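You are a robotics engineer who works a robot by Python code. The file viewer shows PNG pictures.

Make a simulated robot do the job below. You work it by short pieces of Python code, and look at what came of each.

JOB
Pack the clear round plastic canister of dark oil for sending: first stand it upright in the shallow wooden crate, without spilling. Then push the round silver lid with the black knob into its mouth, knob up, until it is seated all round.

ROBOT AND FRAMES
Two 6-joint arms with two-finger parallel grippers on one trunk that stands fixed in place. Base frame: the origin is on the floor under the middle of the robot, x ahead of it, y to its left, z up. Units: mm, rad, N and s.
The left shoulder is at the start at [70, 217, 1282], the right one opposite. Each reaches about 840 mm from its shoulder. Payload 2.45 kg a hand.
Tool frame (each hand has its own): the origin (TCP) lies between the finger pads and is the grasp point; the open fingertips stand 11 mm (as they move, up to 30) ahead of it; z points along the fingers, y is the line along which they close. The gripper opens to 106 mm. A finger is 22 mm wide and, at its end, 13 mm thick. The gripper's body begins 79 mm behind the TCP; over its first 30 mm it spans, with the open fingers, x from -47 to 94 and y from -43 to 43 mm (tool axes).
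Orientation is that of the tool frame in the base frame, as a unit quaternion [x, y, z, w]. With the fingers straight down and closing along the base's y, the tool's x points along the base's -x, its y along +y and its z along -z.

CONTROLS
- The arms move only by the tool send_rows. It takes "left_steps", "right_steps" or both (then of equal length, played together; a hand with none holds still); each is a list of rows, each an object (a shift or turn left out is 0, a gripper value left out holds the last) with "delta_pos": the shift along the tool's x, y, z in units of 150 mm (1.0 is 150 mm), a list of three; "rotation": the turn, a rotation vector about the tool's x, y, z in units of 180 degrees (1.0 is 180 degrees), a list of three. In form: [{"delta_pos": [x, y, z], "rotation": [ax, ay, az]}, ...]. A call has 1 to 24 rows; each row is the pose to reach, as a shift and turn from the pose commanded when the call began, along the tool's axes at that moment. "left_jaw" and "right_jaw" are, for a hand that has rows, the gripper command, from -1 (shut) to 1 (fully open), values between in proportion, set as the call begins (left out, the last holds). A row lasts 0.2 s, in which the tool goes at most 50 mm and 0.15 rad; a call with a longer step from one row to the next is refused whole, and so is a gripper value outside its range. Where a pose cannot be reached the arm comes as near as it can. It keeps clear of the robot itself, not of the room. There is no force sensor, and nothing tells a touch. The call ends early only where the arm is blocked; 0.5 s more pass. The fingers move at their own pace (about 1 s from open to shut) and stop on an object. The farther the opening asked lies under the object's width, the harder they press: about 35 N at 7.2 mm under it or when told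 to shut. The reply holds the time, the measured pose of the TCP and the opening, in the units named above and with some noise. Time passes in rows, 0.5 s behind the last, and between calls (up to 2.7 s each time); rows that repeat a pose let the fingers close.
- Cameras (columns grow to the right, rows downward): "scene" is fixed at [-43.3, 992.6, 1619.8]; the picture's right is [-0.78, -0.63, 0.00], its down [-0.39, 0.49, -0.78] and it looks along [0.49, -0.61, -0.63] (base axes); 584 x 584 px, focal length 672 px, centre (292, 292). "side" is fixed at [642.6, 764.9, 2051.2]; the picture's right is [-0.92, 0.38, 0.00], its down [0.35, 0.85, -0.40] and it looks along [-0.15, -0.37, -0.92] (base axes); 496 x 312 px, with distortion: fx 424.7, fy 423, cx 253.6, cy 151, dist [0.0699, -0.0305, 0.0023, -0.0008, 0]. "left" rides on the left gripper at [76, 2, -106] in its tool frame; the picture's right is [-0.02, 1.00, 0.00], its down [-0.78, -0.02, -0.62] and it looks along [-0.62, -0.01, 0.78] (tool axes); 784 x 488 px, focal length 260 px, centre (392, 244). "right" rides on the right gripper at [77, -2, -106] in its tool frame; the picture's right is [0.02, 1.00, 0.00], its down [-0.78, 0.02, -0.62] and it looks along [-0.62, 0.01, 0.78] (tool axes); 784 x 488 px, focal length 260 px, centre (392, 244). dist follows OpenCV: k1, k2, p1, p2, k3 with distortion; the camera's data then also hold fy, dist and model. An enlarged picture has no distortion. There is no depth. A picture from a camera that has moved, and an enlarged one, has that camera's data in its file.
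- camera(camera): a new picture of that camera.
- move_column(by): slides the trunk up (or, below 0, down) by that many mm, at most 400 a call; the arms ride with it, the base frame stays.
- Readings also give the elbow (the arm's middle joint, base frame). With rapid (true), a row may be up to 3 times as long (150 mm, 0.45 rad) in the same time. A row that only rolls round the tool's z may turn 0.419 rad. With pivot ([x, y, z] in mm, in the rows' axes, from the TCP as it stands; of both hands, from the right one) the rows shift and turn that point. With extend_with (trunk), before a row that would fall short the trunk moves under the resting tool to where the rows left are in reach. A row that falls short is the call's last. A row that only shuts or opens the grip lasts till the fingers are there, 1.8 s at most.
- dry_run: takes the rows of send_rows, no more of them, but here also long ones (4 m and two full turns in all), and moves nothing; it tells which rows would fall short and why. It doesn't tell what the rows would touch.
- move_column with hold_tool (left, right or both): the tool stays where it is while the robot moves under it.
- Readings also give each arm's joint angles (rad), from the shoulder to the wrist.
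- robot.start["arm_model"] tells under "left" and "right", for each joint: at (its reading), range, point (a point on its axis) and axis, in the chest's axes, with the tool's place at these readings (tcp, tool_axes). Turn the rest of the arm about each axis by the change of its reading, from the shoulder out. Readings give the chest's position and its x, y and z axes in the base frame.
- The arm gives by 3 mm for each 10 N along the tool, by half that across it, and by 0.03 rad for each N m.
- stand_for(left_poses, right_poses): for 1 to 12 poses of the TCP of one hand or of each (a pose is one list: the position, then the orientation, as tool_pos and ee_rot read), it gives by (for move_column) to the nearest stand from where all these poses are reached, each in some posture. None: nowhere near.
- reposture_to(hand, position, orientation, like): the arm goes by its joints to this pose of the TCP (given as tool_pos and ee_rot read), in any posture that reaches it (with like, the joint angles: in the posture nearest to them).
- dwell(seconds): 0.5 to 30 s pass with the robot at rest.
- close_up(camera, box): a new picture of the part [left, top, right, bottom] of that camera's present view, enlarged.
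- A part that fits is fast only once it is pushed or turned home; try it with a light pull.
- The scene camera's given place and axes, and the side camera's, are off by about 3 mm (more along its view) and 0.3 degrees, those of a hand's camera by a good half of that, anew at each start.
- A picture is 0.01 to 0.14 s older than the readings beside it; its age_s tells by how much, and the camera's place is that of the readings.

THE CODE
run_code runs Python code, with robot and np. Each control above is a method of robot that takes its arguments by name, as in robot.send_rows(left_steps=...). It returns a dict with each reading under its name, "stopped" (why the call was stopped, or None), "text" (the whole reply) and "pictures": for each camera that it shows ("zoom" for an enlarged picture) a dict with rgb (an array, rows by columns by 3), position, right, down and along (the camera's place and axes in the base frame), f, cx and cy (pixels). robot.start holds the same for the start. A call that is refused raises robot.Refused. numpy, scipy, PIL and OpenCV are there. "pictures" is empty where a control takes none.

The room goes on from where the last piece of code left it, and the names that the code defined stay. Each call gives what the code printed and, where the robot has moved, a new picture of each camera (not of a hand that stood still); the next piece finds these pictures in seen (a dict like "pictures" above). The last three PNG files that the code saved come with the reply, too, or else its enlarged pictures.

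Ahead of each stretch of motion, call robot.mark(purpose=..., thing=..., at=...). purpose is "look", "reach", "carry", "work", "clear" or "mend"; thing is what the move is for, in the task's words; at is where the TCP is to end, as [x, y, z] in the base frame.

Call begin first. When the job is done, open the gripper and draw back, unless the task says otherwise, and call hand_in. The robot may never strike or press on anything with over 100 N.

Request:
begin()

```text
The code runs in /workdir/runs/start0.
t: 0.0
left_tool_pos: [382.3, 469.8, 1315.3]
left_ee_rot: [0.001, 1.0, 0.0, 0.0]
left_grip_width: 106.0
left_joint angles: [0.208, 2.203, 0.0, 1.616, 2.21, -1.751, 0.037]
left_elbow: [61.8, 457.0, 1460.5]
right_tool_pos: [640.6, -215.3, 1026.3]
right_ee_rot: [0.0, 1.0, -0.001, -0.001]
right_grip_width: 106.1
right_joint angles: [0.969, 0.0, 0.0, 1.03, 0.0, -1.997, 0.0]
right_elbow: [331.6, -218.5, 1138.0]
trunk travel left (down, up): [-755.0, 185.0]
chest position: [4.2, 1.5, 1282.3]
chest axes: [[1.0, 0.0, -0.003], [0.0, 1.0, -0.0012], [0.003, 0.0012, 1.0]]
at 0 s; pictures: scene, right, left, side
```

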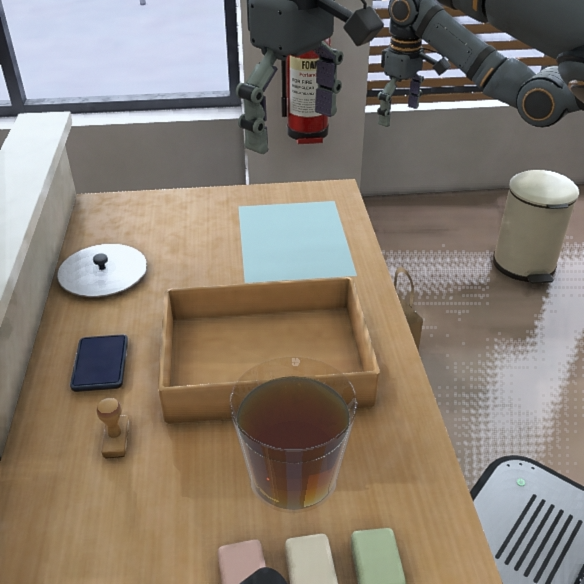

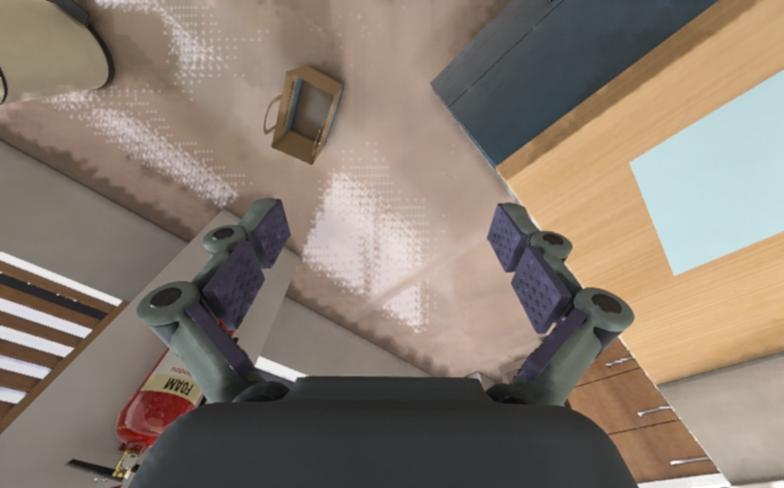

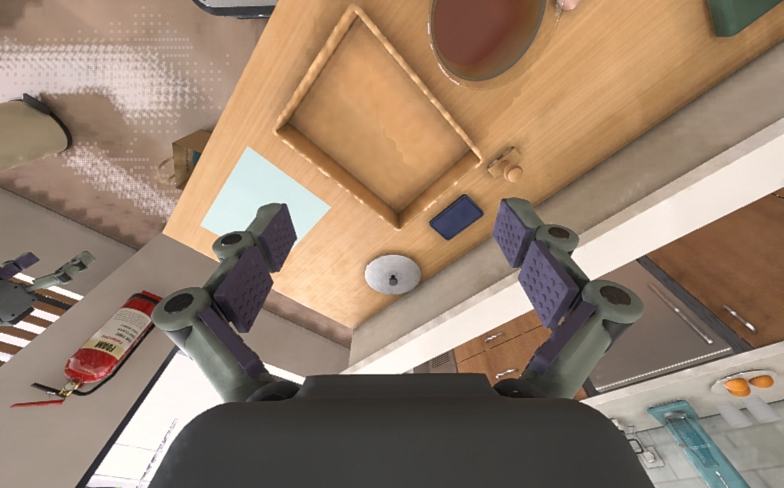

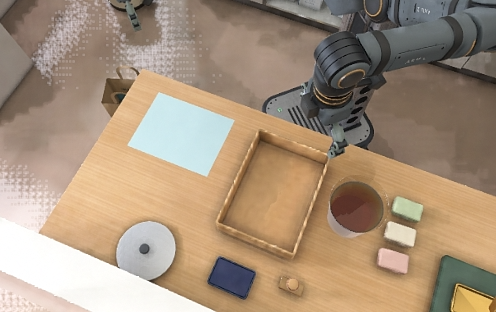

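```python
import json
from PIL import Image
S=robot.start
for k,v in S.items():
    if k not in('pictures','text'): print(k, v)
for k,p in S['pictures'].items():
    print(k,{a:(b if a!='rgb' else b.shape) for a,b in p.items()})
Z={}
def zoom(cam,box,name):
    r=robot.close_up(camera=cam,box=box)
    p=r['pictures']['zoom']; Z[name]=p
    Image.fromarray(p['rgb']).save(name+'.png')
    print(name,{a:(b if a!='rgb' else b.shape) for a,b in p.items()})
    return p
zoom('scene',[210,345,380,515],'sc_can')
zoom('scene',[45,215,160,330],'sc_lid')
zoom('side',[305,160,405,260],'si_can')
```

```text
stopped None
t 0.0
left_tool_pos [382.3, 469.8, 1315.3]
left_ee_rot [0.001, 1.0, 0.0, 0.0]
left_grip_width 106.0
left_joint angles [0.208, 2.203, 0.0, 1.616, 2.21, -1.751, 0.037]
left_elbow [61.8, 457.0, 1460.5]
right_tool_pos [640.6, -215.3, 1026.3]
right_ee_rot [0.0, 1.0, -0.001, -0.001]
right_grip_width 106.1
right_joint angles [0.969, 0.0, 0.0, 1.03, 0.0, -1.997, 0.0]
right_elbow [331.6, -218.5, 1138.0]
trunk travel left (down, up) [-755.0, 185.0]
chest position [4.2, 1.5, 1282.3]
chest axes [[1.0, 0.0, -0.003], [0.0, 1.0, -0.0012], [0.003, 0.0012, 1.0]]
arm_model {'left': {'at': [0.207, 2.20313, 0.0, 1.616, 2.20976, -1.75022, 0.03683], 'range': [[-1.15192, 2.96706], [-0.40143, 2.56563], [0.0, 0.0], [0.03491, 2.51327], [-2.86234, 2.86234], [-2.00713, 0.95993], [-3.00197, 3.00197]], 'point': [[66.2, 146.2, 0.8], [66.2, 215.2, 0.9], [55.2, 287.2, 52.6], [58.4, 455.1, 179.4], [157.5, 475.1, 215.5], [372.9, 467.1, 255.5], [373.1, 467.2, 200.5]], 'axis': [[0.0, -1.0, -0.0012], [0.978, -0.0002, 0.2085], [0.0, 0.0, 0.0], [0.1682, 0.5919, -0.7883], [-0.9826, 0.0366, -0.1821], [-0.0369, -0.9993, -0.0018], [-0.0038, -0.0016, 1.0]], 'slides': [False, False, False, False, False, False, False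], 'tcp': [373.7, 467.4, 38.5], 'tool_axes': [[-1.0, 0.0, -0.0038], [0.0, 1.0, 0.0016], [0.0038, 0.0016, -1.0]]}, 'right': {'at': [0.96918, 0.00035, 0.0, 1.0294, 0.00035, -1.99648, -0.00017], 'range': [[-1.15192, 2.96706], [-0.40143, 2.56563], [0.0, 0.0], [0.03491, 2.51327], [-2.86234, 2.86234], [-2.00713, 0.95993], [-3.00197, 3.00197]], 'point': [[66.2, -149.1, 0.5], [66.2, -218.2, 0.4], [139.9, -218.1, -49.9], [328.7, -218.1, -142.9], [434.8, -218.2, -126.7], [634.0, -218.3, -35.1], [634.2, -218.2, -90.1]], 'axis': [[0.0, -1.0, -0.0012], [-0.5635, 0.001, -0.8261], [0.0, 0.0, 0.0], [-0.0003, -1.0, -0.001], [0.9086, -0.0007, 0.4176], [-0.0002, -1.0, -0.0012], [0.005, 0.0012, -1.0]], 'slides': [False, False, False, False, False, False, False], 'tcp': [635.1, -218.0, -252.1], 'tool_axes': [[-1.0, 0.0, -0.005], [0.0, 1.0, 0.0012], [0.005, 0.0012, -1.0]]}}
scene {'position': array([ -43.3,  992.6, 1619.8]), 'right': array([-0.7783, -0.6278,  0.    ]), 'down': array([-0.3933,  0.4876, -0.7795]), 'along': array([ 0.4894, -0.6067, -0.6264]), 'f': 672.2, 'cx': 292.0, 'cy': 292.0, 'age_s': 0.081, 'rgb': (584, 584, 3)}
right {'position': array([ 565.5, -216.1, 1131.6]), 'right': array([-0.021 ,  0.9998, -0.0015]), 'down': array([0.7841, 0.0174, 0.6203]), 'along': array([ 0.6202,  0.0119, -0.7843]), 'f': 259.9, 'cx': 392.0, 'cy': 244.0, 'age_s': 0.074, 'rgb': (488, 784, 3)}
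left {'position': array([ 306.1,  471.3, 1423.4]), 'right': array([ 2.280e-02,  9.998e-01, -4.000e-04]), 'down': array([ 0.7848, -0.0176,  0.6195]), 'along': array([ 0.6193, -0.0144, -0.785 ]), 'f': 259.9, 'cx': 392.0, 'cy': 244.0, 'age_s': 0.088, 'rgb': (488, 784, 3)}
side {'position': array([ 642.6,  764.9, 2051.2]), 'right': array([-0.9246,  0.3809,  0.    ]), 'down': array([ 0.3498,  0.8492, -0.3957]), 'along': array([-0.1507, -0.3659, -0.9184]), 'f': 424.7, 'cx': 253.6, 'cy': 151.0, 'fy': 423.0, 'dist': array([ 0.0699, -0.0305,  0.0023, -0.0008,  0.    ]), 'model': 'radial', 'age_s': 0.082, 'rgb': (312, 496, 3)}
sc_can {'position': array([ -43.3,  992.6, 1619.8]), 'right': array([-0.7783, -0.6278,  0.    ]), 'down': array([-0.3933,  0.4876, -0.7795]), 'along': array([ 0.4894, -0.6067, -0.6264]), 'f': 2309.4, 'cx': 281.7, 'cy': -182.1, 'age_s': 0.081, 'rgb': (584, 584, 3)}
sc_lid {'position': array([ -43.3,  992.6, 1619.8]), 'right': array([-0.7783, -0.6278,  0.    ]), 'down': array([-0.3933,  0.4876, -0.7795]), 'along': array([ 0.4894, -0.6067, -0.6264]), 'f': 3413.9, 'cx': 1254.3, 'cy': 391.0, 'age_s': 0.081, 'rgb': (584, 584, 3)}
si_can {'position': array([ 642.6,  764.9, 2051.2]), 'right': array([-0.9246,  0.3809,  0.    ]), 'down': array([ 0.3498,  0.8492, -0.3957]), 'along': array([-0.1507, -0.3659, -0.9184]), 'f': 1325.7, 'cx': -66.4, 'cy': -27.8, 'age_s': 0.082, 'rgb': (312, 496, 3)}
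at 0 s; pictures: sc_can.png, sc_lid.png, si_can.png
```

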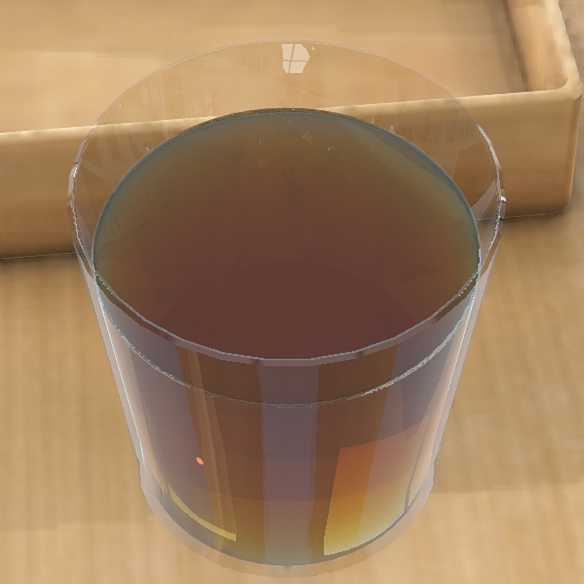

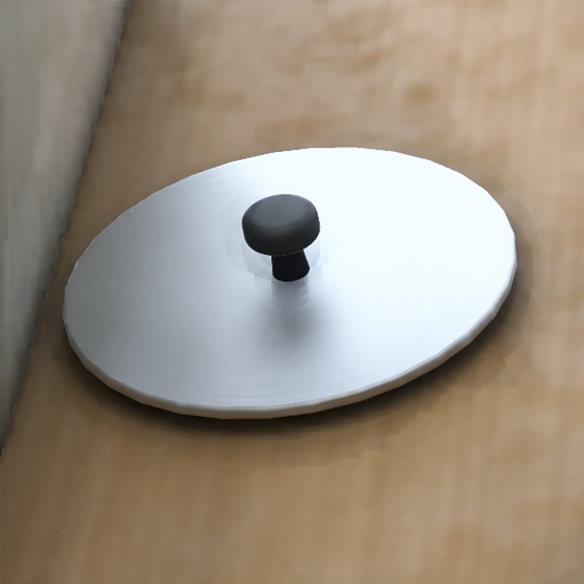

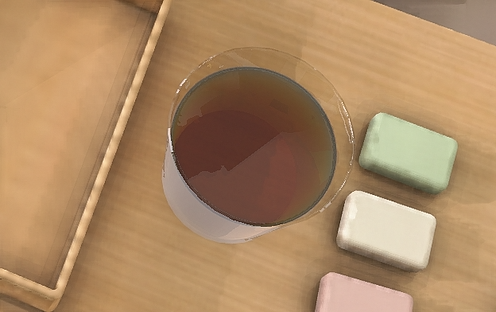

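```python
zoom('left',[400,0,600,125],'l_can')
zoom('side',[95,205,200,295],'si_lid')
zoom('left',[335,235,455,310],'l_lid')
```

```text
l_can {'position': array([ 306.1,  471.3, 1423.4]), 'right': array([ 2.280e-02,  9.998e-01, -4.000e-04]), 'down': array([ 0.7848, -0.0176,  0.6195]), 'along': array([ 0.6193, -0.0144, -0.785 ]), 'f': 1014.7, 'cx': -29.6, 'cy': 952.6, 'age_s': 0.088, 'rgb': (488, 784, 3)}
si_lid {'position': array([ 642.6,  764.9, 2051.2]), 'right': array([-0.9246,  0.3809,  0.    ]), 'down': array([ 0.3498,  0.8492, -0.3957]), 'along': array([-0.1507, -0.3659, -0.9184]), 'f': 1478.9, 'cx': 613.1, 'cy': -186.3, 'age_s': 0.082, 'rgb': (312, 496, 3)}
l_lid {'position': array([ 306.1,  471.3, 1423.4]), 'right': array([ 2.280e-02,  9.998e-01, -4.000e-04]), 'down': array([ 0.7848, -0.0176,  0.6195]), 'along': array([ 0.6193, -0.0144, -0.785 ]), 'f': 1691.2, 'cx': 372.5, 'cy': 58.6, 'age_s': 0.088, 'rgb': (488, 784, 3)}
at 0 s; pictures: l_can.png, si_lid.png, l_lid.png
```

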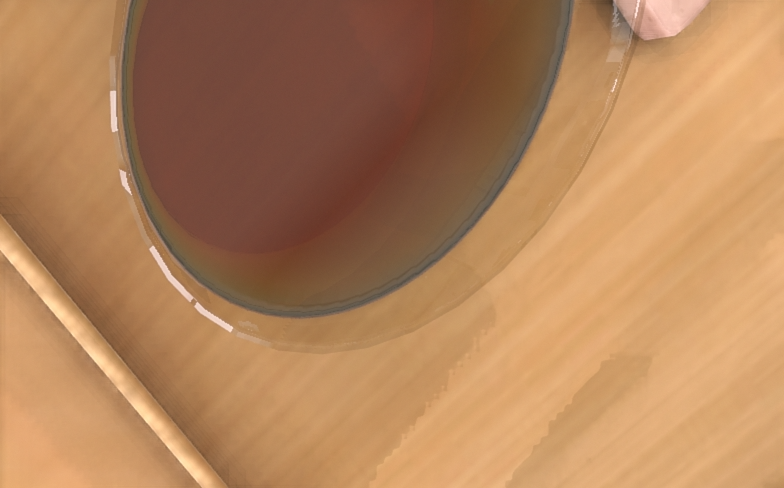

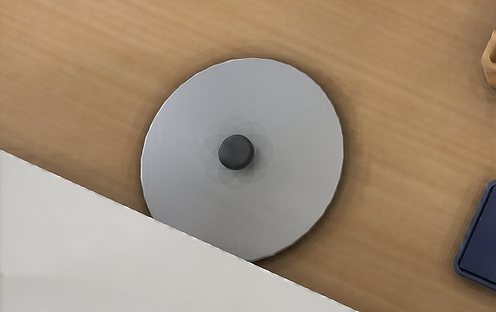

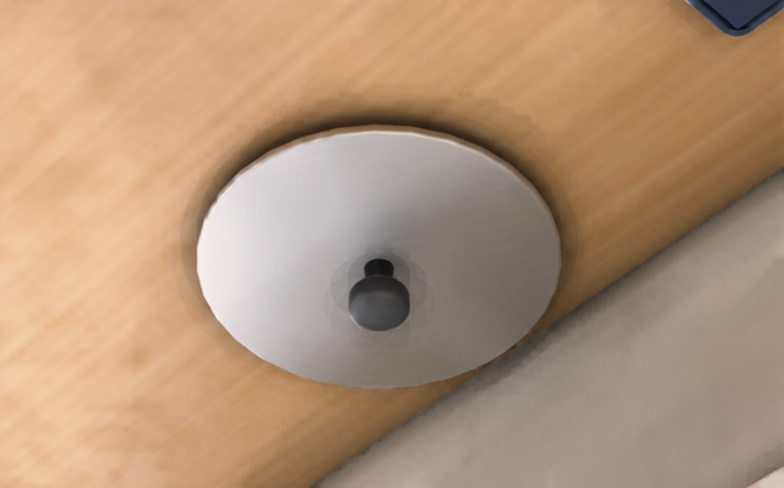

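```python
zoom('scene',[140,225,400,485],'sc_crate')
zoom('side',[170,115,400,275],'si_crate')
zoom('left',[220,0,580,240],'l_crate')
```

```text
sc_crate {'position': array([ -43.3,  992.6, 1619.8]), 'right': array([-0.7783, -0.6278,  0.    ]), 'down': array([-0.3933,  0.4876, -0.7795]), 'along': array([ 0.4894, -0.6067, -0.6264]), 'f': 1510.0, 'cx': 341.4, 'cy': 150.5, 'age_s': 0.081, 'rgb': (584, 584, 3)}
si_crate {'position': array([ 642.6,  764.9, 2051.2]), 'right': array([-0.9246,  0.3809,  0.    ]), 'down': array([ 0.3498,  0.8492, -0.3957]), 'along': array([-0.1507, -0.3659, -0.9184]), 'f': 828.7, 'cx': 187.3, 'cy': 70.5, 'age_s': 0.082, 'rgb': (312, 496, 3)}
l_crate {'position': array([ 306.1,  471.3, 1423.4]), 'right': array([ 2.280e-02,  9.998e-01, -4.000e-04]), 'down': array([ 0.7848, -0.0176,  0.6195]), 'along': array([ 0.6193, -0.0144, -0.785 ]), 'f': 528.5, 'cx': 375.7, 'cy': 496.1, 'age_s': 0.088, 'rgb': (488, 784, 3)}
at 0 s; pictures: sc_crate.png, si_crate.png, l_crate.png
```

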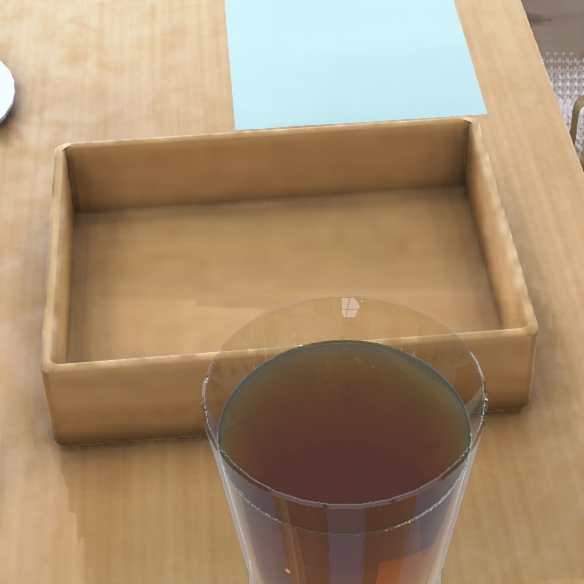

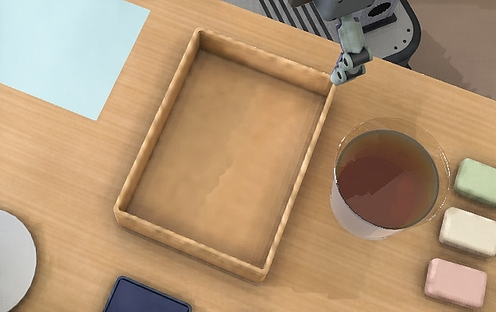

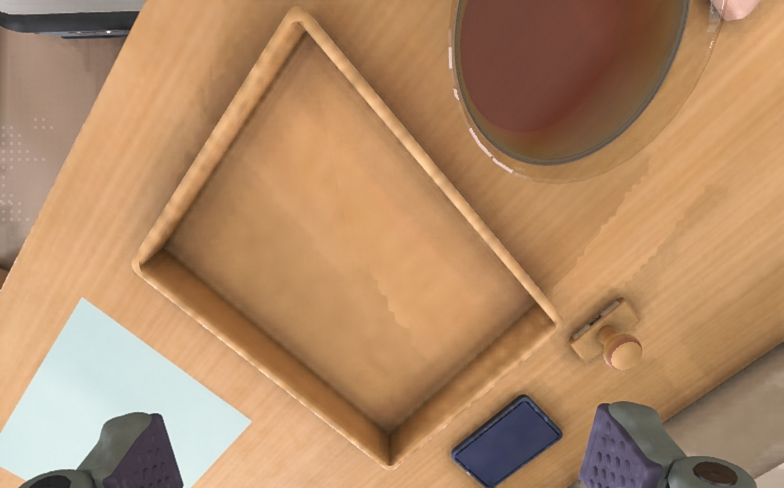

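```python
import cv2
from scipy.spatial.transform import Rotation as Rot
from scipy.optimize import least_squares
np.set_printoptions(precision=3,suppress=True)
def ray(p,uv):
    u,v=uv
    fy=p.get('fy',p['f'])
    if p.get('dist') is not None and np.any(p.get('dist')):
        K=np.array([[p['f'],0,p['cx']],[0,fy,p['cy']],[0,0,1.]])
        x,y=cv2.undistortPoints(np.array([[[u,v]]],float),K,np.array(p['dist']))[0,0]
    else:
        x,y=(u-p['cx'])/p['f'],(v-p['cy'])/fy
    d=np.array(p['along'])+x*np.array(p['right'])+y*np.array(p['down'])
    return np.array(p['position'],float),d/np.linalg.norm(d)
def proj(p,P):
    P=np.atleast_2d(P)-p['position']
    z=P@p['along'];x=P@p['right']/z;y=P@p['down']/z
    if p.get('dist') is not None and np.any(p.get('dist')):
        k1,k2,p1,p2,k3=p['dist'];r2=x*x+y*y;c=1+k1*r2+k2*r2*r2+k3*r2**3
        x,y=x*c+2*p1*x*y+p2*(r2+2*x*x),y*c+p1*(r2+2*y*y)+2*p2*x*y
    return np.c_[p['cx']+p['f']*x,p['cy']+p.get('fy',p['f'])*y]
def tri(obs):
    A=np.zeros((3,3));b=np.zeros(3);R=[]
    for p,uv in obs:
        o,d=ray(p,uv);M=np.eye(3)-np.outer(d,d);A+=M;b+=M@o;R.append((o,M))
    X=np.linalg.solve(A,b)
    return X,[round(float(np.linalg.norm(M@(X-o))),1) for o,M in R]
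def onz(p,uv,z):
    o,d=ray(p,uv);return o+d*(z-o[2])/d[2]
sc,si,lc=Z['sc_crate'],Z['si_crate'],Z['l_crate']
for n,a,b,c in [('A',(61,146),(116,212),(391,466)),('B',(476,118),(199,30),(136,266)),('C',(535,329),(335,79),(297,12)),('D',(46,368),(265,277),(558,323))]:
    print(n,*tri([(sc,a),(si,b),(lc,c)]))
print('paper',*tri([(sc,(235,129)),(si,(97,120)),(lc,(251,422))]))
print('paper',*tri([(sc,(486,113)),(si,(150,10)),(lc,(82,297))]))
print('knobtop',*tri([(Z['sc_lid'],(281,213)),(Z['si_lid'],(236,152)),(Z['l_lid'],(379,308))]))
print('knobbase',*tri([(Z['sc_lid'],(291,272)),(Z['l_lid'],(378,267))]))
print('floor corners',*tri([(sc,(75,212)),(lc,(387,430))]),*tri([(sc,(466,186)),(lc,(166,247)),(si,(201,50))]))
```

```text
A [627.886 479.985 962.639] [5.5, 5.1, 1.1]
B [421.189 271.813 962.177] [5.2, 5.9, 2.3]
C [271.612 420.727 962.51 ] [3.6, 3.6, 0.7]
D [479.398 630.331 960.866] [6.4, 7.7, 1.5]
paper [607.041 323.587 895.836] [3.3, 3.6, 3.9]
paper [466.556 181.02  892.946] [1.9, 3.9, 3.0]
knobtop [824.596 461.828 929.716] [5.9, 4.5, 3.2]
knobbase [821.179 460.922 908.125] [4.0, 4.0]
floor corners [618.5   476.766 906.697] [0.1, 0.1] [420.338 278.889 904.194] [4.4, 2.3, 5.3]
at 0 s; pictures: none, as the robot has not moved
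```

```python
zoom('scene',[225,425,325,525],'sc_can_bl')
zoom('scene',[220,350,320,450],'sc_can_tl')
zoom('scene',[225,30,355,160],'sc_grip')
```

```text
sc_can_bl {'position': array([ -43.3,  992.6, 1619.8]), 'right': array([-0.778, -0.628,  0.   ]), 'down': array([-0.393,  0.488, -0.779]), 'along': array([ 0.489, -0.607, -0.626]), 'f': 3925.9, 'cx': 391.3, 'cy': -776.7, 'age_s': 0.081, 'rgb': (584, 584, 3)}
sc_can_tl {'position': array([ -43.3,  992.6, 1619.8]), 'right': array([-0.778, -0.628,  0.   ]), 'down': array([-0.393,  0.488, -0.779]), 'along': array([ 0.489, -0.607, -0.626]), 'f': 3925.9, 'cx': 420.5, 'cy': -338.7, 'age_s': 0.081, 'rgb': (584, 584, 3)}
sc_grip {'position': array([ -43.3,  992.6, 1619.8]), 'right': array([-0.778, -0.628,  0.   ]), 'down': array([-0.393,  0.488, -0.779]), 'along': array([ 0.489, -0.607, -0.626]), 'f': 3019.9, 'cx': 301.0, 'cy': 1177.0, 'age_s': 0.081, 'rgb': (584, 584, 3)}
at 0 s; pictures: sc_can_bl.png, sc_can_tl.png, sc_grip.png
```

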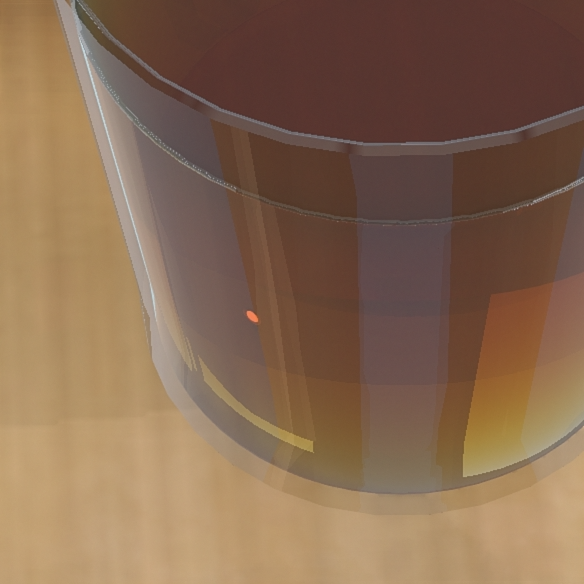

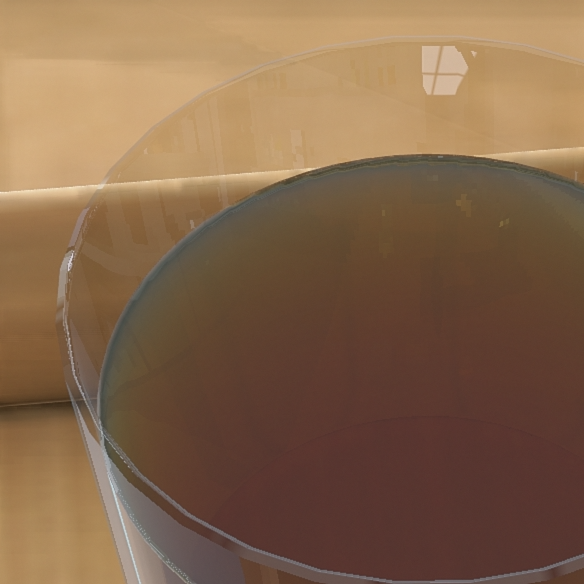

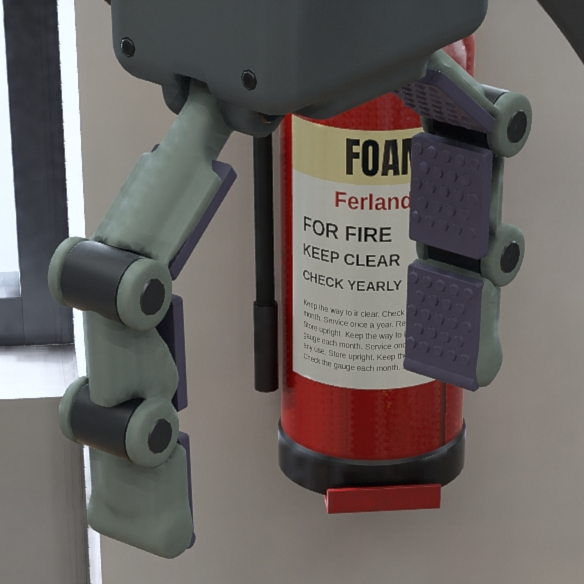

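```python
p=zoom('side',[308,170,408,245],'si_can2')
Image.fromarray(p['rgb']).resize((992,624),Image.LANCZOS).save('si_can2.png')
zoom('left',[470,180,700,400],'l_fing')
zoom('scene',[270,420,370,520],'sc_can_br')
```

```text
si_can2 {'position': array([ 642.6,  764.9, 2051.2]), 'right': array([-0.925,  0.381,  0.   ]), 'down': array([ 0.35 ,  0.849, -0.396]), 'along': array([-0.151, -0.366, -0.918]), 'f': 1763.3, 'cx': -182.4, 'cy': -78.1, 'age_s': 0.082, 'rgb': (312, 496, 3)}
l_fing {'position': array([ 306.1,  471.3, 1423.4]), 'right': array([ 0.023,  1.   , -0.   ]), 'down': array([ 0.785, -0.018,  0.62 ]), 'along': array([ 0.619, -0.014, -0.785]), 'f': 576.5, 'cx': -36.1, 'cy': 142.0, 'age_s': 0.088, 'rgb': (488, 784, 3)}
sc_can_br {'position': array([ -43.3,  992.6, 1619.8]), 'right': array([-0.778, -0.628,  0.   ]), 'down': array([-0.393,  0.488, -0.779]), 'along': array([ 0.489, -0.607, -0.626]), 'f': 3925.9, 'cx': 128.5, 'cy': -747.5, 'age_s': 0.081, 'rgb': (584, 584, 3)}
at 0 s; pictures: si_can2.png, l_fing.png, sc_can_br.png
```

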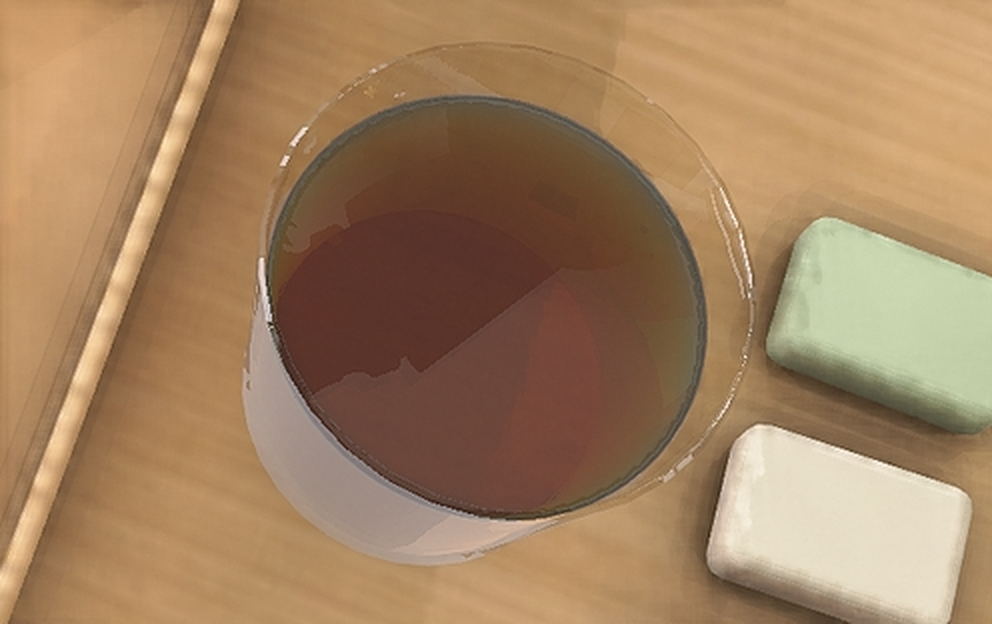

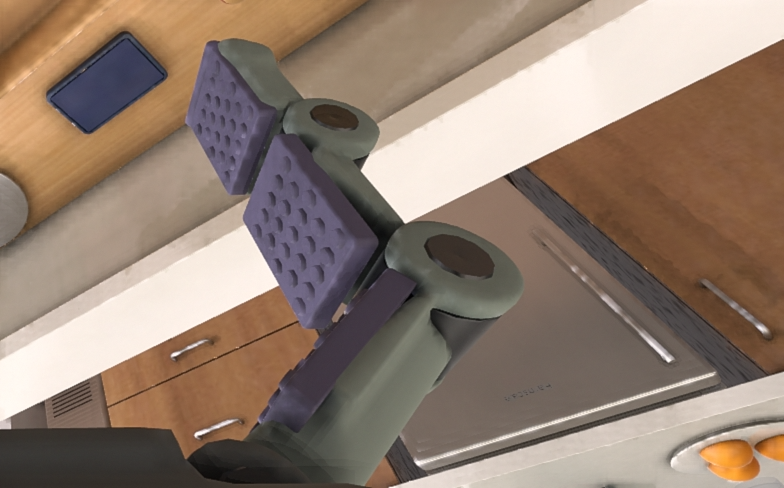

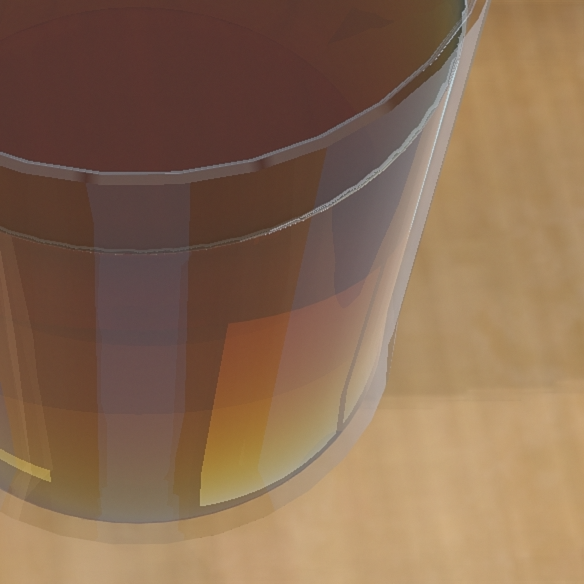

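```python
def camfix(p,d):
    q=dict(p);R=Rot.from_rotvec(d[3:6]).as_matrix()
    q['position']=np.array(p['position'])+d[:3]
    for k in('right','down','along'):q[k]=R@np.array(p[k])
    return q
def which(n): return {'sc':0,'si':1,'l':2}[n.split('_')[0]]
h=lambda L:[(a/2,b/2) for a,b in L]
circ={'rim':[('sc_can_tl',[(57,305),(66,252),(100,190),(150,134),(250,72),(350,43),(430,36),(520,43),(583,57)]),
             ('sc_can_bl',[(352,153),(455,154),(213,118),(131,72),(525,139)]),
             ('sc_can_br',[(88,183),(190,183),(260,169),(330,148),(390,112)]),
             ('sc_can',[(506,208),(69,200),(497,170)]),
             ('si_can2',h([(490,41),(380,66),(300,130),(258,260),(650,98),(720,180),(753,290),(745,370),(690,460),(620,505)])),
             ('l_can',[(110,95),(121,180),(150,250),(195,307),(232,332),(320,353),(400,340),(490,293),(560,205),(618,90),(643,0)])],
      'oil':[('si_can2',h([(470,95),(706,320),(510,519),(269,300),(330,150),(620,160),(640,470),(380,465)])),
             ('l_can',[(121,90),(305,318),(573,10),(490,205),(170,250)]),
             ('sc_can',[(92,260),(290,108),(481,255),(285,405)]),
             ('sc_can_tl',[(430,154),(280,180),(150,275),(98,410)]),('sc_can_bl',[(400,224),(236,190)]),('sc_can_br',[(140,252),(330,208)])],
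      'bot':[('sc_can_bl',[(152,355),(175,405),(230,460),(310,500),(395,515),(480,503),(560,467)]),
             ('sc_can_br',[(385,385),(350,450),(260,520),(140,544),(40,528)]),
             ('si_can2',h([(243,390),(262,460),(330,535),(420,565),(470,558)]))],
      'lid':[('sc_lid',[(64,305),(100,235),(200,173),(335,147),(440,163),(500,208),(516,250),(470,335),(380,388),(235,411),(120,383)]),
             ('si_lid',[(250,58),(320,90),(343,155),(325,212),(141,170),(165,100),(280,251)]),
             ('l_lid',[(197,255),(240,170),(370,131),(510,170),(561,255),(520,345),(385,388),(250,348)])]}
pts={'A':[('sc_crate',(61,146)),('si_crate',(116,212)),('l_crate',(391,466))],
     'B':[('sc_crate',(476,118)),('si_crate',(199,30)),('l_crate',(136,266))],
     'C':[('sc_crate',(535,329)),('si_crate',(335,79)),('l_crate',(297,12))],
     'D':[('sc_crate',(46,368)),('si_crate',(265,277)),('l_crate',(558,323))],
     'p1':[('sc_crate',(235,129)),('si_crate',(97,120)),('l_crate',(251,422))],
     'p2':[('sc_crate',(486,113)),('si_crate',(150,10)),('l_crate',(82,297))],
     'kt':[('sc_lid',(281,211)),('si_lid',(236,152)),('l_lid',(379,309))]}
pn=list(pts)
def unpack(x):
    cams=x[:18].reshape(3,6);c=x[18:30];P=x[30:].reshape(-1,3)
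    C={'rim':(c[0],c[1],c[2],c[3]),'oil':(c[0],c[1],c[4],c[5]),'bot':(c[0],c[1],c[6],c[7]),'lid':(c[8],c[9],c[10],c[11])}
    return cams,C,P
def res(x):
    cams,C,P=unpack(x);r=[]
    for i,s in enumerate([1,1,.55]):
        r+=list(cams[i,:3]/(3*s))+list(cams[i,3:]/(0.0052*s))
    for k,L in circ.items():
        cx,cy,z,R=C[k]
        for n,uvs in L:
            p=camfix(Z[n],cams[which(n)])
            for uv in uvs:
                X=onz(p,uv,z);r.append((np.hypot(X[0]-cx,X[1]-cy)-R)/0.8)
    for i,k in enumerate(pn):
        for n,uv in pts[k]:
            o,d=ray(camfix(Z[n],cams[which(n)]),uv);e=(P[i]-o)-d*((P[i]-o)@d)
            r+=list(e/(2.0 if k in 'ABCD' else 1.0))
    r.append((P[4,2]-P[5,2])/0.5);r.append((P[4,2]-C['bot'][2])/0.7)
    for i in range(1,4):r.append((P[i,2]-P[0,2])/1)
    r+= [(P[6,0]-C['lid'][0])/.5,(P[6,1]-C['lid'][1])/.5]
    return np.array(r)
x0=np.r_[np.zeros(18),300,620,1040,75,1010,70,895,60,822,461,905,78,np.array([tri([(Z[n],uv) for n,uv in pts[k]])[0] for k in pn]).ravel()]
sol=least_squares(res,x0,loss='soft_l1',x_scale='jac')
cams,C,P=unpack(sol.x)
print(cams[:,:3],np.degrees(cams[:,3:]));print({k:np.array(v) for k,v in C.items()});print(dict(zip(pn,P)));print(np.std(sol.fun))
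cov=np.linalg.inv(sol.jac.T@sol.jac);print(np.sqrt(np.diag(cov))[18:30])
```

```text
[[-0.101  0.889  3.194]
 [-1.462 -2.124 -0.801]
 [ 0.443  0.27  -0.442]] [[-0.136 -0.208  0.151]
 [-0.196  0.164  0.023]
 [-0.014  0.036 -0.025]]
{'rim': array([ 287.409,  584.06 , 1044.237,   72.948]), 'oil': array([ 287.409,  584.06 , 1015.763,   66.07 ]), 'bot': array([287.409, 584.06 , 905.76 ,  56.196]), 'lid': array([820.78 , 461.955, 913.578,  76.967])}
{'A': array([624.79 , 480.037, 971.793]), 'B': array([420.336, 274.185, 971.925]), 'C': array([272.362, 420.886, 971.891]), 'D': array([477.41 , 627.623, 971.552]), 'p1': array([604.52 , 325.113, 905.879]), 'p2': array([464.708, 185.543, 905.865]), 'kt': array([820.598, 461.977, 938.715])}
0.7925708823284512
[1.703 1.735 2.776 0.324 2.878 0.323 3.505 0.508 2.965 2.345 3.578 0.386]
at 0 s; pictures: none, as the robot has not moved
```

```python
CAMFIX={'scene':cams[0].copy(),'side':cams[1].copy()}
AM=S['arm_model']['left']
def fk(q,chest=None,axes=None,full=False):
    R=np.eye(3);t=np.zeros(3);ptsj=[]
    for i in range(7):
        a=np.array(AM['axis'][i]);p=np.array(AM['point'][i])
        ptsj.append(R@p+t)
        if i==2: continue
        Ri=Rot.from_rotvec(a/np.linalg.norm(a)*(q[i]-AM['at'][i])).as_matrix()
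        t=t+R@(p-Ri@p);R=R@Ri
    pos=R@np.array(AM['tcp'])+t;Rt=R@np.array(AM['tool_axes']).T
    c=np.array(S['chest position']) if chest is None else np.array(chest)
    A=np.array(S['chest axes']).T
    if full: return A@pos+c,A@Rt,np.array([A@p+c for p in ptsj])
    return A@pos+c,A@Rt
RNG=np.array(AM['range']);idx=[0,1,3,4,5,6]
def ik(pos,R,q0,cz=1282.3):
    ch=[4.2,1.5,cz]
    def f(x):
        q=np.zeros(7);q[idx]=x;p,Rt=fk(q,ch)
        return np.r_[p-pos,200*Rot.from_matrix(Rt@R.T).as_rotvec()]
    x0=np.clip(np.array(q0)[idx],RNG[idx,0]+1e-3,RNG[idx,1]-1e-3)
    s=least_squares(f,x0,bounds=(RNG[idx,0],RNG[idx,1]),max_nfev=60)
    q=np.zeros(7);q[idx]=s.x
    return q,np.linalg.norm(s.fun)
def allik(pos,R,cz,n=25):
    out=[];rs=np.random.RandomState(0)
    for k in range(n):
        q,e=ik(pos,R,rs.uniform(RNG[:,0],RNG[:,1]),cz)
        if e<1 and not any(np.abs(q-o).max()<.05 for o in out):out.append(q)
    return out
def toolR(az,tilt):
    # fingers lean 'tilt' from straight down toward azimuth az; camera (+x) on the upper/front side
    a,t=np.radians(az),np.radians(tilt)
    f=np.array([np.cos(a),np.sin(a),0]);z=f*np.sin(t)+np.array([0,0,-np.cos(t)]);x=f*np.cos(t)+np.array([0,0,np.sin(t)])
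    return np.c_[x,np.cross(z,x),z]
print(fk(S['left_joint angles'],full=True))
# wall next to lid
scf=camfix(S['pictures']['scene'],cams[0]);sif=camfix(S['pictures']['side'],cams[1]);lf=camfix(S['pictures']['left'],cams[2])
for uv in [(75,195),(2,440)]:print('wall foot',onz(scf,uv,906))
for uv in [(130,0),(62,300),(0,480)]:print('wall foot z',onz(camfix(Z['sc_lid'],cams[0]),uv,906))
for uv in [(320,482),(540,335),(784,170)]:print('wall foot l',onz(camfix(Z['l_lid'],cams[2]),uv,906))
for z in (1000,1050,1100,1150):
    print(z,[round((onz(sif,uv,z)[:2]@[.7071,.7071])) for uv in[(0,217),(200,311)]],[round(onz(scf,uv,z)[:2]@[.7071,.7071]) for uv in[(71,112),(0,300)]])
print('lid n',np.array([820.8,462])@[.7071,.7071])
for uv in [(357,180),(497,583)]:print('table edge',onz(scf,uv,906))
knob=np.array([820.7,462,934])
for tilt in (45,50,55,60,65):
    R=toolR(18,tilt);pos=knob-R[:,2]*14
    print(tilt,pos,robot.stand_for(left_poses=[list(pos)+list(Rot.from_matrix(R).as_quat())])['text'])
```

```text
(array([ 377.815,  468.898, 1319.393]), array([[-1.   , -0.   ,  0.001],
       [-0.   ,  1.   ,  0.   ],
       [-0.001,  0.   , -1.   ]]), array([[  70.402,  147.701, 1282.726],
       [  70.403,  216.701, 1282.743],
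       [  59.508,  288.77 , 1334.37 ],
       [  62.966,  456.838, 1460.941],
       [ 162.139,  476.883, 1496.816],
       [ 377.62 ,  468.931, 1536.396],
       [ 377.666,  468.946, 1481.395]]))
wall foot [1082.255  327.665  906.   ]
wall foot [626.03  787.413 906.   ]
wall foot z [1024.232  381.649  906.   ]
wall foot z [879.786 517.174 906.   ]
wall foot z [813.32  588.947 906.   ]
wall foot l [974.597 430.283 906.   ]
wall foot l [872.709 532.958 906.   ]
wall foot l [775.881 629.3   906.   ]
1000 [975, 987] [1017, 1019]
1050 [976, 988] [989, 991]
1100 [977, 988] [962, 964]
1150 [978, 988] [934, 936]
lid n 907.06788
table edge [659.697 -95.177 906.   ]
table edge [ 21.302 554.461 906.   ]
45 [811.285 458.941 943.899] by: None
50 [810.5   458.686 942.999] by: None
55 [809.793 458.456 942.03 ] by: None
60 [809.169 458.253 941.   ] by: None
65 [808.633 458.079 939.917] by: -200.0
at 0 s; pictures: scene, side
```

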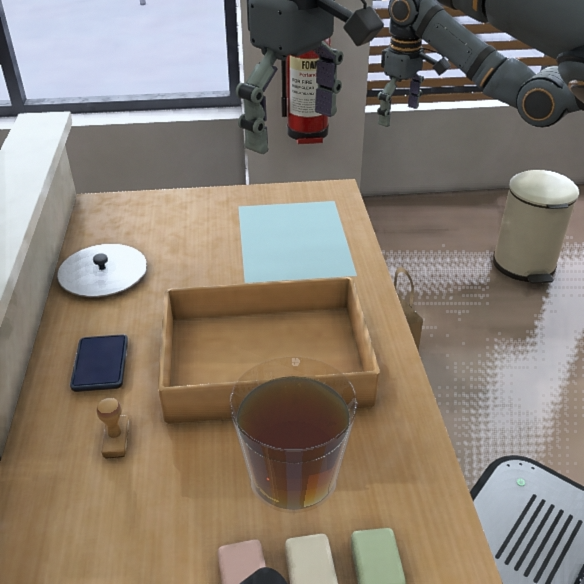

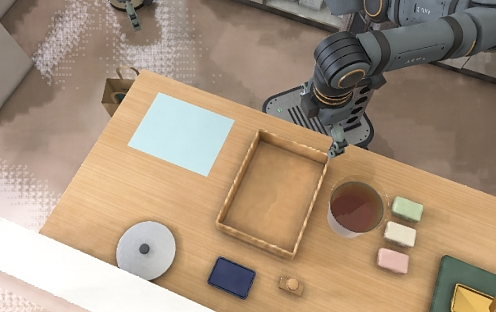

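```python
for tilt in (50,55,60,65,70):
    for cz in (1030,1080,1130,1180):
        R=toolR(18,tilt);pos=knob-R[:,2]*14
        sols=allik(pos,R,cz,14)
        w=pos-217*R[:,2];print(tilt,cz,'sh-wr',round(np.linalg.norm(w-[70.4,216.7,cz])))
        for q in sols: print('    ',q,fk(q,[4.2,1.5,cz],full=True)[2][3])
```

```text
50 1030 sh-wr 615
50 1080 sh-wr 612
50 1130 sh-wr 614
50 1180 sh-wr 620
55 1030 sh-wr 601
55 1080 sh-wr 600
55 1130 sh-wr 604
55 1180 sh-wr 611
60 1030 sh-wr 590
60 1080 sh-wr 590
60 1130 sh-wr 595
60 1180 sh-wr 604
65 1030 sh-wr 580
65 1080 sh-wr 582
65 1130 sh-wr 588
     [ 0.92   0.346  0.     0.862  0.083 -0.676 -3.002] [311.124 317.569 984.325]
65 1180 sh-wr 599
     [ 0.897  0.332  0.     0.749  0.079 -0.541 -3.002] [ 308.789  313.712 1028.02 ]
70 1030 sh-wr 573
70 1080 sh-wr 576
     [ 0.914  0.361  0.     0.969  0.082 -0.692 -2.992] [308.934 321.86  933.76 ]
70 1130 sh-wr 584
     [ 0.865  0.349  0.     0.899  0.065 -0.574 -2.971] [302.399 318.428 971.378]
70 1180 sh-wr 596
     [ 0.847  0.331  0.     0.777  0.039 -0.435 -2.952] [ 300.899  313.458 1016.181]
at 0 s; pictures: none, as the robot has not moved
```

```python
def jac(q,cz=1282.3):
    ch=[4.2,1.5,cz];p,R=fk(q,ch);J=[]
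    for i in idx:
        d=np.zeros(7);d[i]=1e-4;p2,R2=fk(q+d,ch)
        J.append(np.r_[(p2-p)/300,Rot.from_matrix(R2@R.T).as_rotvec()]/1e-4)
    return np.array(J).T
def smin(q): return np.linalg.svd(jac(q),compute_uv=False)[-1]
def margin(q): return np.minimum(q-RNG[:,0],RNG[:,1]-q)[idx].min()
def pinchR(phi,side,lean=7):
    a=np.radians(phi);r=np.array([np.cos(a),np.sin(a),0]);l=np.radians(lean)
    z=-r*np.sin(l)+np.array([0,0,-np.cos(l)]);y=side*(r*np.cos(l)+np.array([0,0,-np.sin(l)]))
    return np.c_[np.cross(y,z),y,z]
can=np.array([287.4,584.1])
def pinchpos(c,phi,z):
    a=np.radians(phi);return np.r_[c+71.5*np.array([np.cos(a),np.sin(a)]),z]
q0=np.array(S['left_joint angles'])
print('start',smin(q0))
for cz in (1282,1380,1460):
  for phi in (-30,0,30,60,90):
    out=[]
    for c,z in ((can,1046),(can,1135),(np.array([460,490.]),1135),(np.array([460,490.]),1056)):
        R=pinchR(phi,1);q,e=ik(pinchpos(c,phi,z),R,q0,cz)
        out.append('%s s%.2f m%.2f'%(np.round(q[idx],1),smin(q),margin(q)) if e<1 else 'X')
    print(cz,phi,out)
```

```text
start 0.25546622918009143
1282 -30 ['X', 'X', '[-0.7  2.6  1.3  2.6 -1.2 -2.2] s0.28 m0.00', '[-0.8  2.6  1.3  2.6 -1.1 -2.2] s0.27 m0.01']
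1282 0 ['X', 'X', '[-0.8  2.5  1.1  2.7 -1.3 -1.9] s0.24 m0.03', '[-0.9  2.5  1.1  2.7 -1.2 -1.9] s0.24 m0.05']
1282 30 ['X', 'X', '[-0.8  2.5  1.   2.7 -1.4 -1.4] s0.21 m0.11', '[-1.   2.4  1.   2.7 -1.2 -1.5] s0.21 m0.13']
1282 60 ['X', 'X', '[-0.7  2.3  1.   2.6 -1.4 -1. ] s0.21 m0.24', '[-0.9  2.3  1.   2.7 -1.2 -1. ] s0.20 m0.21']
1282 90 ['X', 'X', '[-0.4  2.1  1.2  2.3 -1.4 -0.3] s0.19 m0.44', '[-0.6  2.1  1.2  2.4 -1.2 -0.4] s0.18 m0.47']
1380 -30 ['X', 'X', '[-0.9  2.6  1.3  2.6 -1.  -2.2] s0.27 m0.01', 'X']
1380 0 ['X', 'X', '[-1.   2.5  1.1  2.7 -1.1 -1.9] s0.24 m0.04', 'X']
1380 30 ['X', 'X', '[-1.   2.4  1.   2.7 -1.2 -1.5] s0.21 m0.11', '[ 0.8  0.7  0.9  0.5 -1.9 -1.4] s0.21 m0.12']
1380 60 ['X', 'X', '[-0.9  2.3  1.   2.7 -1.2 -1. ] s0.20 m0.19', '[ 0.7  0.8  1.   0.7 -1.9 -0.9] s0.20 m0.15']
1380 90 ['X', 'X', '[ 0.5  1.   1.2  1.  -1.9 -0.3] s0.18 m0.08', '[ 0.4  1.   1.2  1.  -1.8 -0.3] s0.20 m0.24']
1460 -30 ['[-0.3  1.3  1.6  1.3 -1.3 -2.1] s0.10 m0.68', 'X', 'X', 'X']
1460 0 ['[-0.1  1.2  1.3  1.2 -1.5 -1.8] s0.16 m0.53', 'X', 'X', '[ 0.7  0.5  0.8  0.4 -1.7 -1.9] s0.21 m0.28']
1460 30 ['[-0.1  1.2  1.2  1.2 -1.5 -1.4] s0.15 m0.53', 'X', '[ 0.8  0.7  0.9  0.5 -1.9 -1.4] s0.21 m0.12', '[ 0.8  0.6  0.7  0.4 -1.7 -1.5] s0.16 m0.33']
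1460 60 ['[-0.2  1.3  1.1  1.5 -1.4 -1. ] s0.11 m0.66', 'X', '[ 0.7  0.8  1.   0.7 -1.9 -0.9] s0.20 m0.15', '[ 0.7  0.7  0.8  0.6 -1.7 -1. ] s0.17 m0.34']
1460 90 ['X', 'X', '[ 0.4  1.   1.2  1.  -1.8 -0.3] s0.20 m0.24', '[ 0.4  0.9  1.   0.9 -1.6 -0.4] s0.21 m0.38']
at 0 s; pictures: none, as the robot has not moved
```

```python
AX=[np.array(a)/max(np.linalg.norm(a),1e-9) for a in AM['axis']];PT=[np.array(p) for p in AM['point']];AT=np.array(AM['at'])
CA=np.array(S['chest axes']).T
def rot(a,t):
    K=np.array([[0,-a[2],a[1]],[a[2],0,-a[0]],[-a[1],a[0],0]]);return np.eye(3)+np.sin(t)*K+(1-np.cos(t))*K@K
def sub1(a,p,q):
    p=p-a*(a@p);q=q-a*(a@q);return np.arctan2(a@np.cross(p,q),p@q)
def sub4(a,p,h,d):
    # h . rot(a,t) p = d
    c0=(a@p)*(a@h);A=h@p-c0;B=h@np.cross(a,p);r=np.hypot(A,B)
    if abs(d-c0)>r:return []
    b=np.arctan2(B,A);g=np.arccos((d-c0)/r);return [b+g,b-g]
def wrapto(v,i):
    m=RNG[i].mean();return (v-m+np.pi)%(2*np.pi)-np.pi+m
T0=np.array(AM['tool_axes']).T;W0=PT[5];SH=PT[1];wt=T0.T@(W0-np.array(AM['tcp']))
def aik(pos,R,cz,lim=True):
    Rc=CA.T@R;w=CA.T@(pos-np.array([4.2,1.5,cz]))+Rc@wt-SH;out=[]
    e=PT[3]-SH;f=W0-PT[3]
    for t4 in sub4(AX[3],f,e,(w@w-e@e-f@f)/2):
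        q4=wrapto(AT[3]+t4,3)
        if not RNG[3,0]<=q4<=RNG[3,1]:continue
        R4=rot(AX[3],t4);v=e+R4@f
        for t2 in sub4(AX[1],v,AX[0],AX[0]@w):
            R2=rot(AX[1],t2);t1=sub1(AX[0],R2@v,w);Ra=rot(AX[0],t1)@R2@R4
            M=Ra.T@Rc@T0.T;g=M@AX[6]
            for t6 in sub4(AX[5],AX[6],AX[4],AX[4]@g):
                R6=rot(AX[5],t6);t5=sub1(AX[4],R6@AX[6],g);R5=rot(AX[4],t5)
                t7=sub1(AX[6],AX[5],(R5@R6).T@M@AX[5])
                q=np.array([wrapto(AT[i]+t,i) for i,t in enumerate([t1,t2,0,t4,t5,t6,t7])]);q[2]=0
                if not lim or margin(q)>0:out.append(q)
    return out
print(aik(*fk(q0),1282.3))
def pinchR2(phi,side,slant,lean=7):
    R=pinchR(phi,side,lean);return R@rot(np.array([0,1.,0]),np.radians(slant)*side)
rows=[]
for cz in (1180,1282,1380,1460):
  for phi in range(-45,136,15):
    for sl in (-30,-20,-10,0,10,20,30):
        R=pinchR2(phi,1,sl)
        A=aik(pinchpos(can,phi,1046),R,cz,False);B=aik(pinchpos(can+[20,15],phi,1135),R,cz,False)
        for a in A:
            for b in B:
                if np.abs(a-b).max()<.9 and (a[1]>1.57)==(b[1]>1.57):
                    a2=a.copy();b2=b.copy();a2[6]=b2[6]=0
                    m=min(margin(a2),margin(b2))
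                    if m>.08: rows.append((abs(sl),cz,phi,sl,min(abs(a[1]-1.57),abs(b[1]-1.57)),m,a,b))
rows=[r for r in rows if r[4]>.25]
rows.sort(key=lambda r:(r[0],-r[4]))
for r in rows[:50]:print(r[1:4],'%.2f %.2f'%r[4:6],np.round(r[6][idx],2),np.round(r[7][idx],2))
```

```text
[array([ 0.208,  2.203,  0.   ,  1.616,  2.21 , -1.751,  0.037])]
(1460, 15, 0) 0.30 0.08 [-1.07  1.99  1.24  2.36 -0.82 -1.76] [-0.68  1.87  1.25  2.06 -1.13 -1.66]
(1460, 15, 0) 0.29 0.36 [-0.07  1.15  1.24  1.18 -1.49 -1.62] [ 0.04  1.28  1.25  1.27 -1.64 -1.61]
(1460, 30, 0) 0.29 0.37 [-0.06  1.16  1.16  1.23 -1.48 -1.44] [ 0.06  1.28  1.17  1.3  -1.63 -1.43]
(1460, 0, 0) 0.26 0.14 [-1.01  1.98  1.34  2.2  -0.8  -1.87] [-0.6   1.83  1.36  1.92 -1.15 -1.8 ]
(1460, 0, 0) 0.25 0.40 [-0.12  1.16  1.34  1.17 -1.48 -1.78] [-0.03  1.32  1.36  1.3  -1.61 -1.78]
(1460, 0, -10) 0.36 0.27 [ 0.01  1.1   1.16  1.25 -1.57 -1.94] [ 0.14  1.21  1.18  1.31 -1.74 -1.92]
(1460, 45, 10) 0.36 0.27 [ 0.01  1.11  1.14  1.03 -1.57 -1.17] [ 0.14  1.21  1.16  1.07 -1.74 -1.19]
(1460, 30, 10) 0.35 0.29 [-0.02  1.1   1.24  0.99 -1.56 -1.34] [ 0.1   1.22  1.26  1.06 -1.72 -1.36]
(1460, -15, -10) 0.35 0.26 [-0.03  1.1   1.26  1.22 -1.59 -2.11] [ 0.09  1.22  1.28  1.3  -1.75 -2.09]
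(1460, 15, -10) 0.34 0.32 [ 0.01  1.13  1.08  1.32 -1.53 -1.76] [ 0.13  1.23  1.1   1.36 -1.69 -1.73]
(1460, 60, 10) 0.33 0.27 [-0.    1.13  1.07  1.1  -1.56 -0.99] [ 0.13  1.24  1.09  1.14 -1.73 -0.99]
(1460, 15, 10) 0.30 0.12 [-1.03  2.02  1.35  2.03 -0.79 -1.45] [-0.65  1.87  1.38  1.81 -1.13 -1.45]
(1460, 15, 10) 0.30 0.35 [-0.09  1.12  1.35  0.98 -1.52 -1.5 ] [ 0.01  1.27  1.38  1.11 -1.65 -1.51]
(1460, -30, -10) 0.29 0.13 [-1.02  2.01  1.38  2.3  -0.87 -2.4 ] [-0.63  1.86  1.4   2.02 -1.21 -2.3 ]
(1460, -30, -10) 0.28 0.30 [-0.11  1.13  1.38  1.21 -1.59 -2.27] [-0.02  1.29  1.4   1.35 -1.71 -2.25]
(1460, 30, -10) 0.27 0.40 [-0.05  1.17  1.04  1.43 -1.45 -1.57] [ 0.06  1.3   1.06  1.48 -1.6  -1.54]
(1460, 75, 10) 0.25 0.33 [-0.07  1.19  1.04  1.23 -1.53 -0.78] [ 0.03  1.32  1.05  1.3  -1.68 -0.77]
(1460, 60, 20) 0.48 0.10 [ 0.17  1.    1.02  0.77 -1.73 -1.01] [ 0.32  1.09  1.05  0.77 -1.91 -1.05]
(1460, 45, 20) 0.48 0.13 [ 0.11  0.99  1.15  0.73 -1.71 -1.16] [ 0.25  1.09  1.17  0.76 -1.88 -1.21]
(1460, 75, 20) 0.46 0.09 [ 0.19  1.03  0.92  0.85 -1.74 -0.83] [ 0.33  1.11  0.95  0.83 -1.92 -0.87]
(1460, 0, -20) 0.46 0.13 [ 0.19  1.03  0.92  1.26 -1.7  -2.1 ] [ 0.33  1.11  0.95  1.26 -1.87 -2.06]
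(1460, 30, 20) 0.45 0.19 [ 0.03  1.01  1.29  0.72 -1.66 -1.3 ] [ 0.15  1.12  1.32  0.79 -1.82 -1.34]
(1460, 90, 20) 0.41 0.10 [ 0.15  1.07  0.87  0.98 -1.73 -0.63] [ 0.29  1.16  0.9   0.97 -1.91 -0.65]
(1460, 15, -20) 0.40 0.22 [ 0.15  1.07  0.87  1.37 -1.61 -1.92] [ 0.29  1.17  0.9   1.37 -1.78 -1.87]
(1460, 15, 20) 0.37 0.09 [-1.07  2.1   1.44  1.78 -0.79 -1.16] [-0.69  1.94  1.47  1.64 -1.12 -1.25]
(1460, 15, 20) 0.36 0.28 [-0.08  1.05  1.44  0.73 -1.6  -1.43] [ 0.02  1.21  1.47  0.88 -1.72 -1.45]
(1380, 60, 20) 0.36 0.32 [-0.83  1.93  1.2   2.   -1.23 -0.87] [-0.62  1.94  1.14  1.95 -1.46 -0.93]
(1380, -15, -20) 0.36 0.32 [-0.83  1.93  1.2   2.43 -1.25 -2.35] [-0.62  1.94  1.13  2.36 -1.48 -2.3 ]
(1380, -30, -20) 0.35 0.38 [-0.77  1.92  1.31  2.28 -1.26 -2.45] [-0.55  1.93  1.25  2.23 -1.5  -2.43]
(1380, 45, 20) 0.35 0.38 [-0.77  1.92  1.31  1.85 -1.2  -0.98] [-0.55  1.93  1.26  1.83 -1.42 -1.06]
(1380, 75, 20) 0.32 0.30 [-0.85  1.89  1.12  2.09 -1.28 -0.74] [-0.64  1.92  1.05  2.02 -1.51 -0.78]
(1380, 0, -20) 0.32 0.30 [-0.85  1.89  1.12  2.51 -1.24 -2.2 ] [-0.64  1.92  1.05  2.42 -1.47 -2.14]
(1460, 105, 20) 0.31 0.15 [ 0.03  1.14  0.87  1.19 -1.69 -0.41] [ 0.13  1.26  0.91  1.23 -1.86 -0.39]
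(1460, 30, -20) 0.31 0.37 [ 0.03  1.14  0.87  1.55 -1.49 -1.73] [ 0.13  1.26  0.91  1.58 -1.64 -1.66]
(1380, -45, -20) 0.30 0.46 [-0.68  1.87  1.44  2.08 -1.29 -2.54] [-0.44  1.87  1.39  2.05 -1.54 -2.54]
(1380, 30, 20) 0.30 0.47 [-0.68  1.87  1.44  1.66 -1.19 -1.07] [-0.44  1.87  1.39  1.65 -1.43 -1.17]
(1460, 30, 30) 0.56 0.09 [ 0.08  0.9   1.31  0.43 -1.76 -1.31] [ 0.2   1.01  1.35  0.5  -1.91 -1.37]
(1380, 60, 30) 0.52 0.12 [-1.03  2.1   1.15  2.09 -1.24 -0.85] [-0.82  2.09  1.09  2.02 -1.46 -0.92]
(1380, -45, -30) 0.51 0.16 [-0.99  2.1   1.22  2.51 -1.34 -2.79] [-0.77  2.08  1.17  2.42 -1.58 -2.75]
(1380, 45, 30) 0.50 0.22 [-0.94  2.09  1.31  1.89 -1.19 -0.89] [-0.71  2.07  1.26  1.84 -1.41 -0.99]
(1460, 15, -30) 0.49 0.12 [ 0.41  1.    0.53  1.29 -1.73 -2.13] [ 0.52  1.08  0.61  1.27 -1.89 -2.03]
(1460, 15, 30) 0.47 0.20 [-0.05  0.94  1.48  0.45 -1.68 -1.41] [ 0.04  1.1   1.54  0.61 -1.81 -1.44]
(1380, 30, 30) 0.43 0.32 [-0.83  2.03  1.47  1.65 -1.16 -0.93] [-0.57  2.    1.44  1.62 -1.4  -1.06]
(1460, 30, -30) 0.38 0.28 [ 0.21  1.08  0.62  1.56 -1.59 -1.91] [ 0.29  1.19  0.7   1.59 -1.73 -1.79]
(1180, 60, 30) 0.37 0.13 [-0.29  1.94  1.26  1.7  -1.84 -0.86] [-0.45  2.19  0.98  1.92 -1.88 -1.08]
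(1282, -30, -30) 0.37 0.19 [-0.61  1.94  1.19  2.36 -1.63 -2.49] [-0.59  2.08  1.02  2.47 -1.81 -2.56]
(1282, 60, 30) 0.37 0.31 [-0.57  1.94  1.26  1.79 -1.58 -0.81] [-0.54  2.08  1.1   1.9  -1.7  -0.95]
(1282, 75, 30) 0.36 0.24 [-0.63  1.93  1.14  1.91 -1.62 -0.69] [-0.62  2.07  0.95  2.01 -1.77 -0.84]
(1282, -45, -30) 0.36 0.19 [-0.53  1.93  1.33  2.21 -1.65 -2.6 ] [-0.49  2.07  1.18  2.32 -1.81 -2.68]
(1282, -15, -30) 0.34 0.19 [-0.64  1.91  1.08  2.46 -1.62 -2.36] [-0.64  2.06  0.89  2.58 -1.81 -2.41]
at 0 s; pictures: none, as the robot has not moved
```

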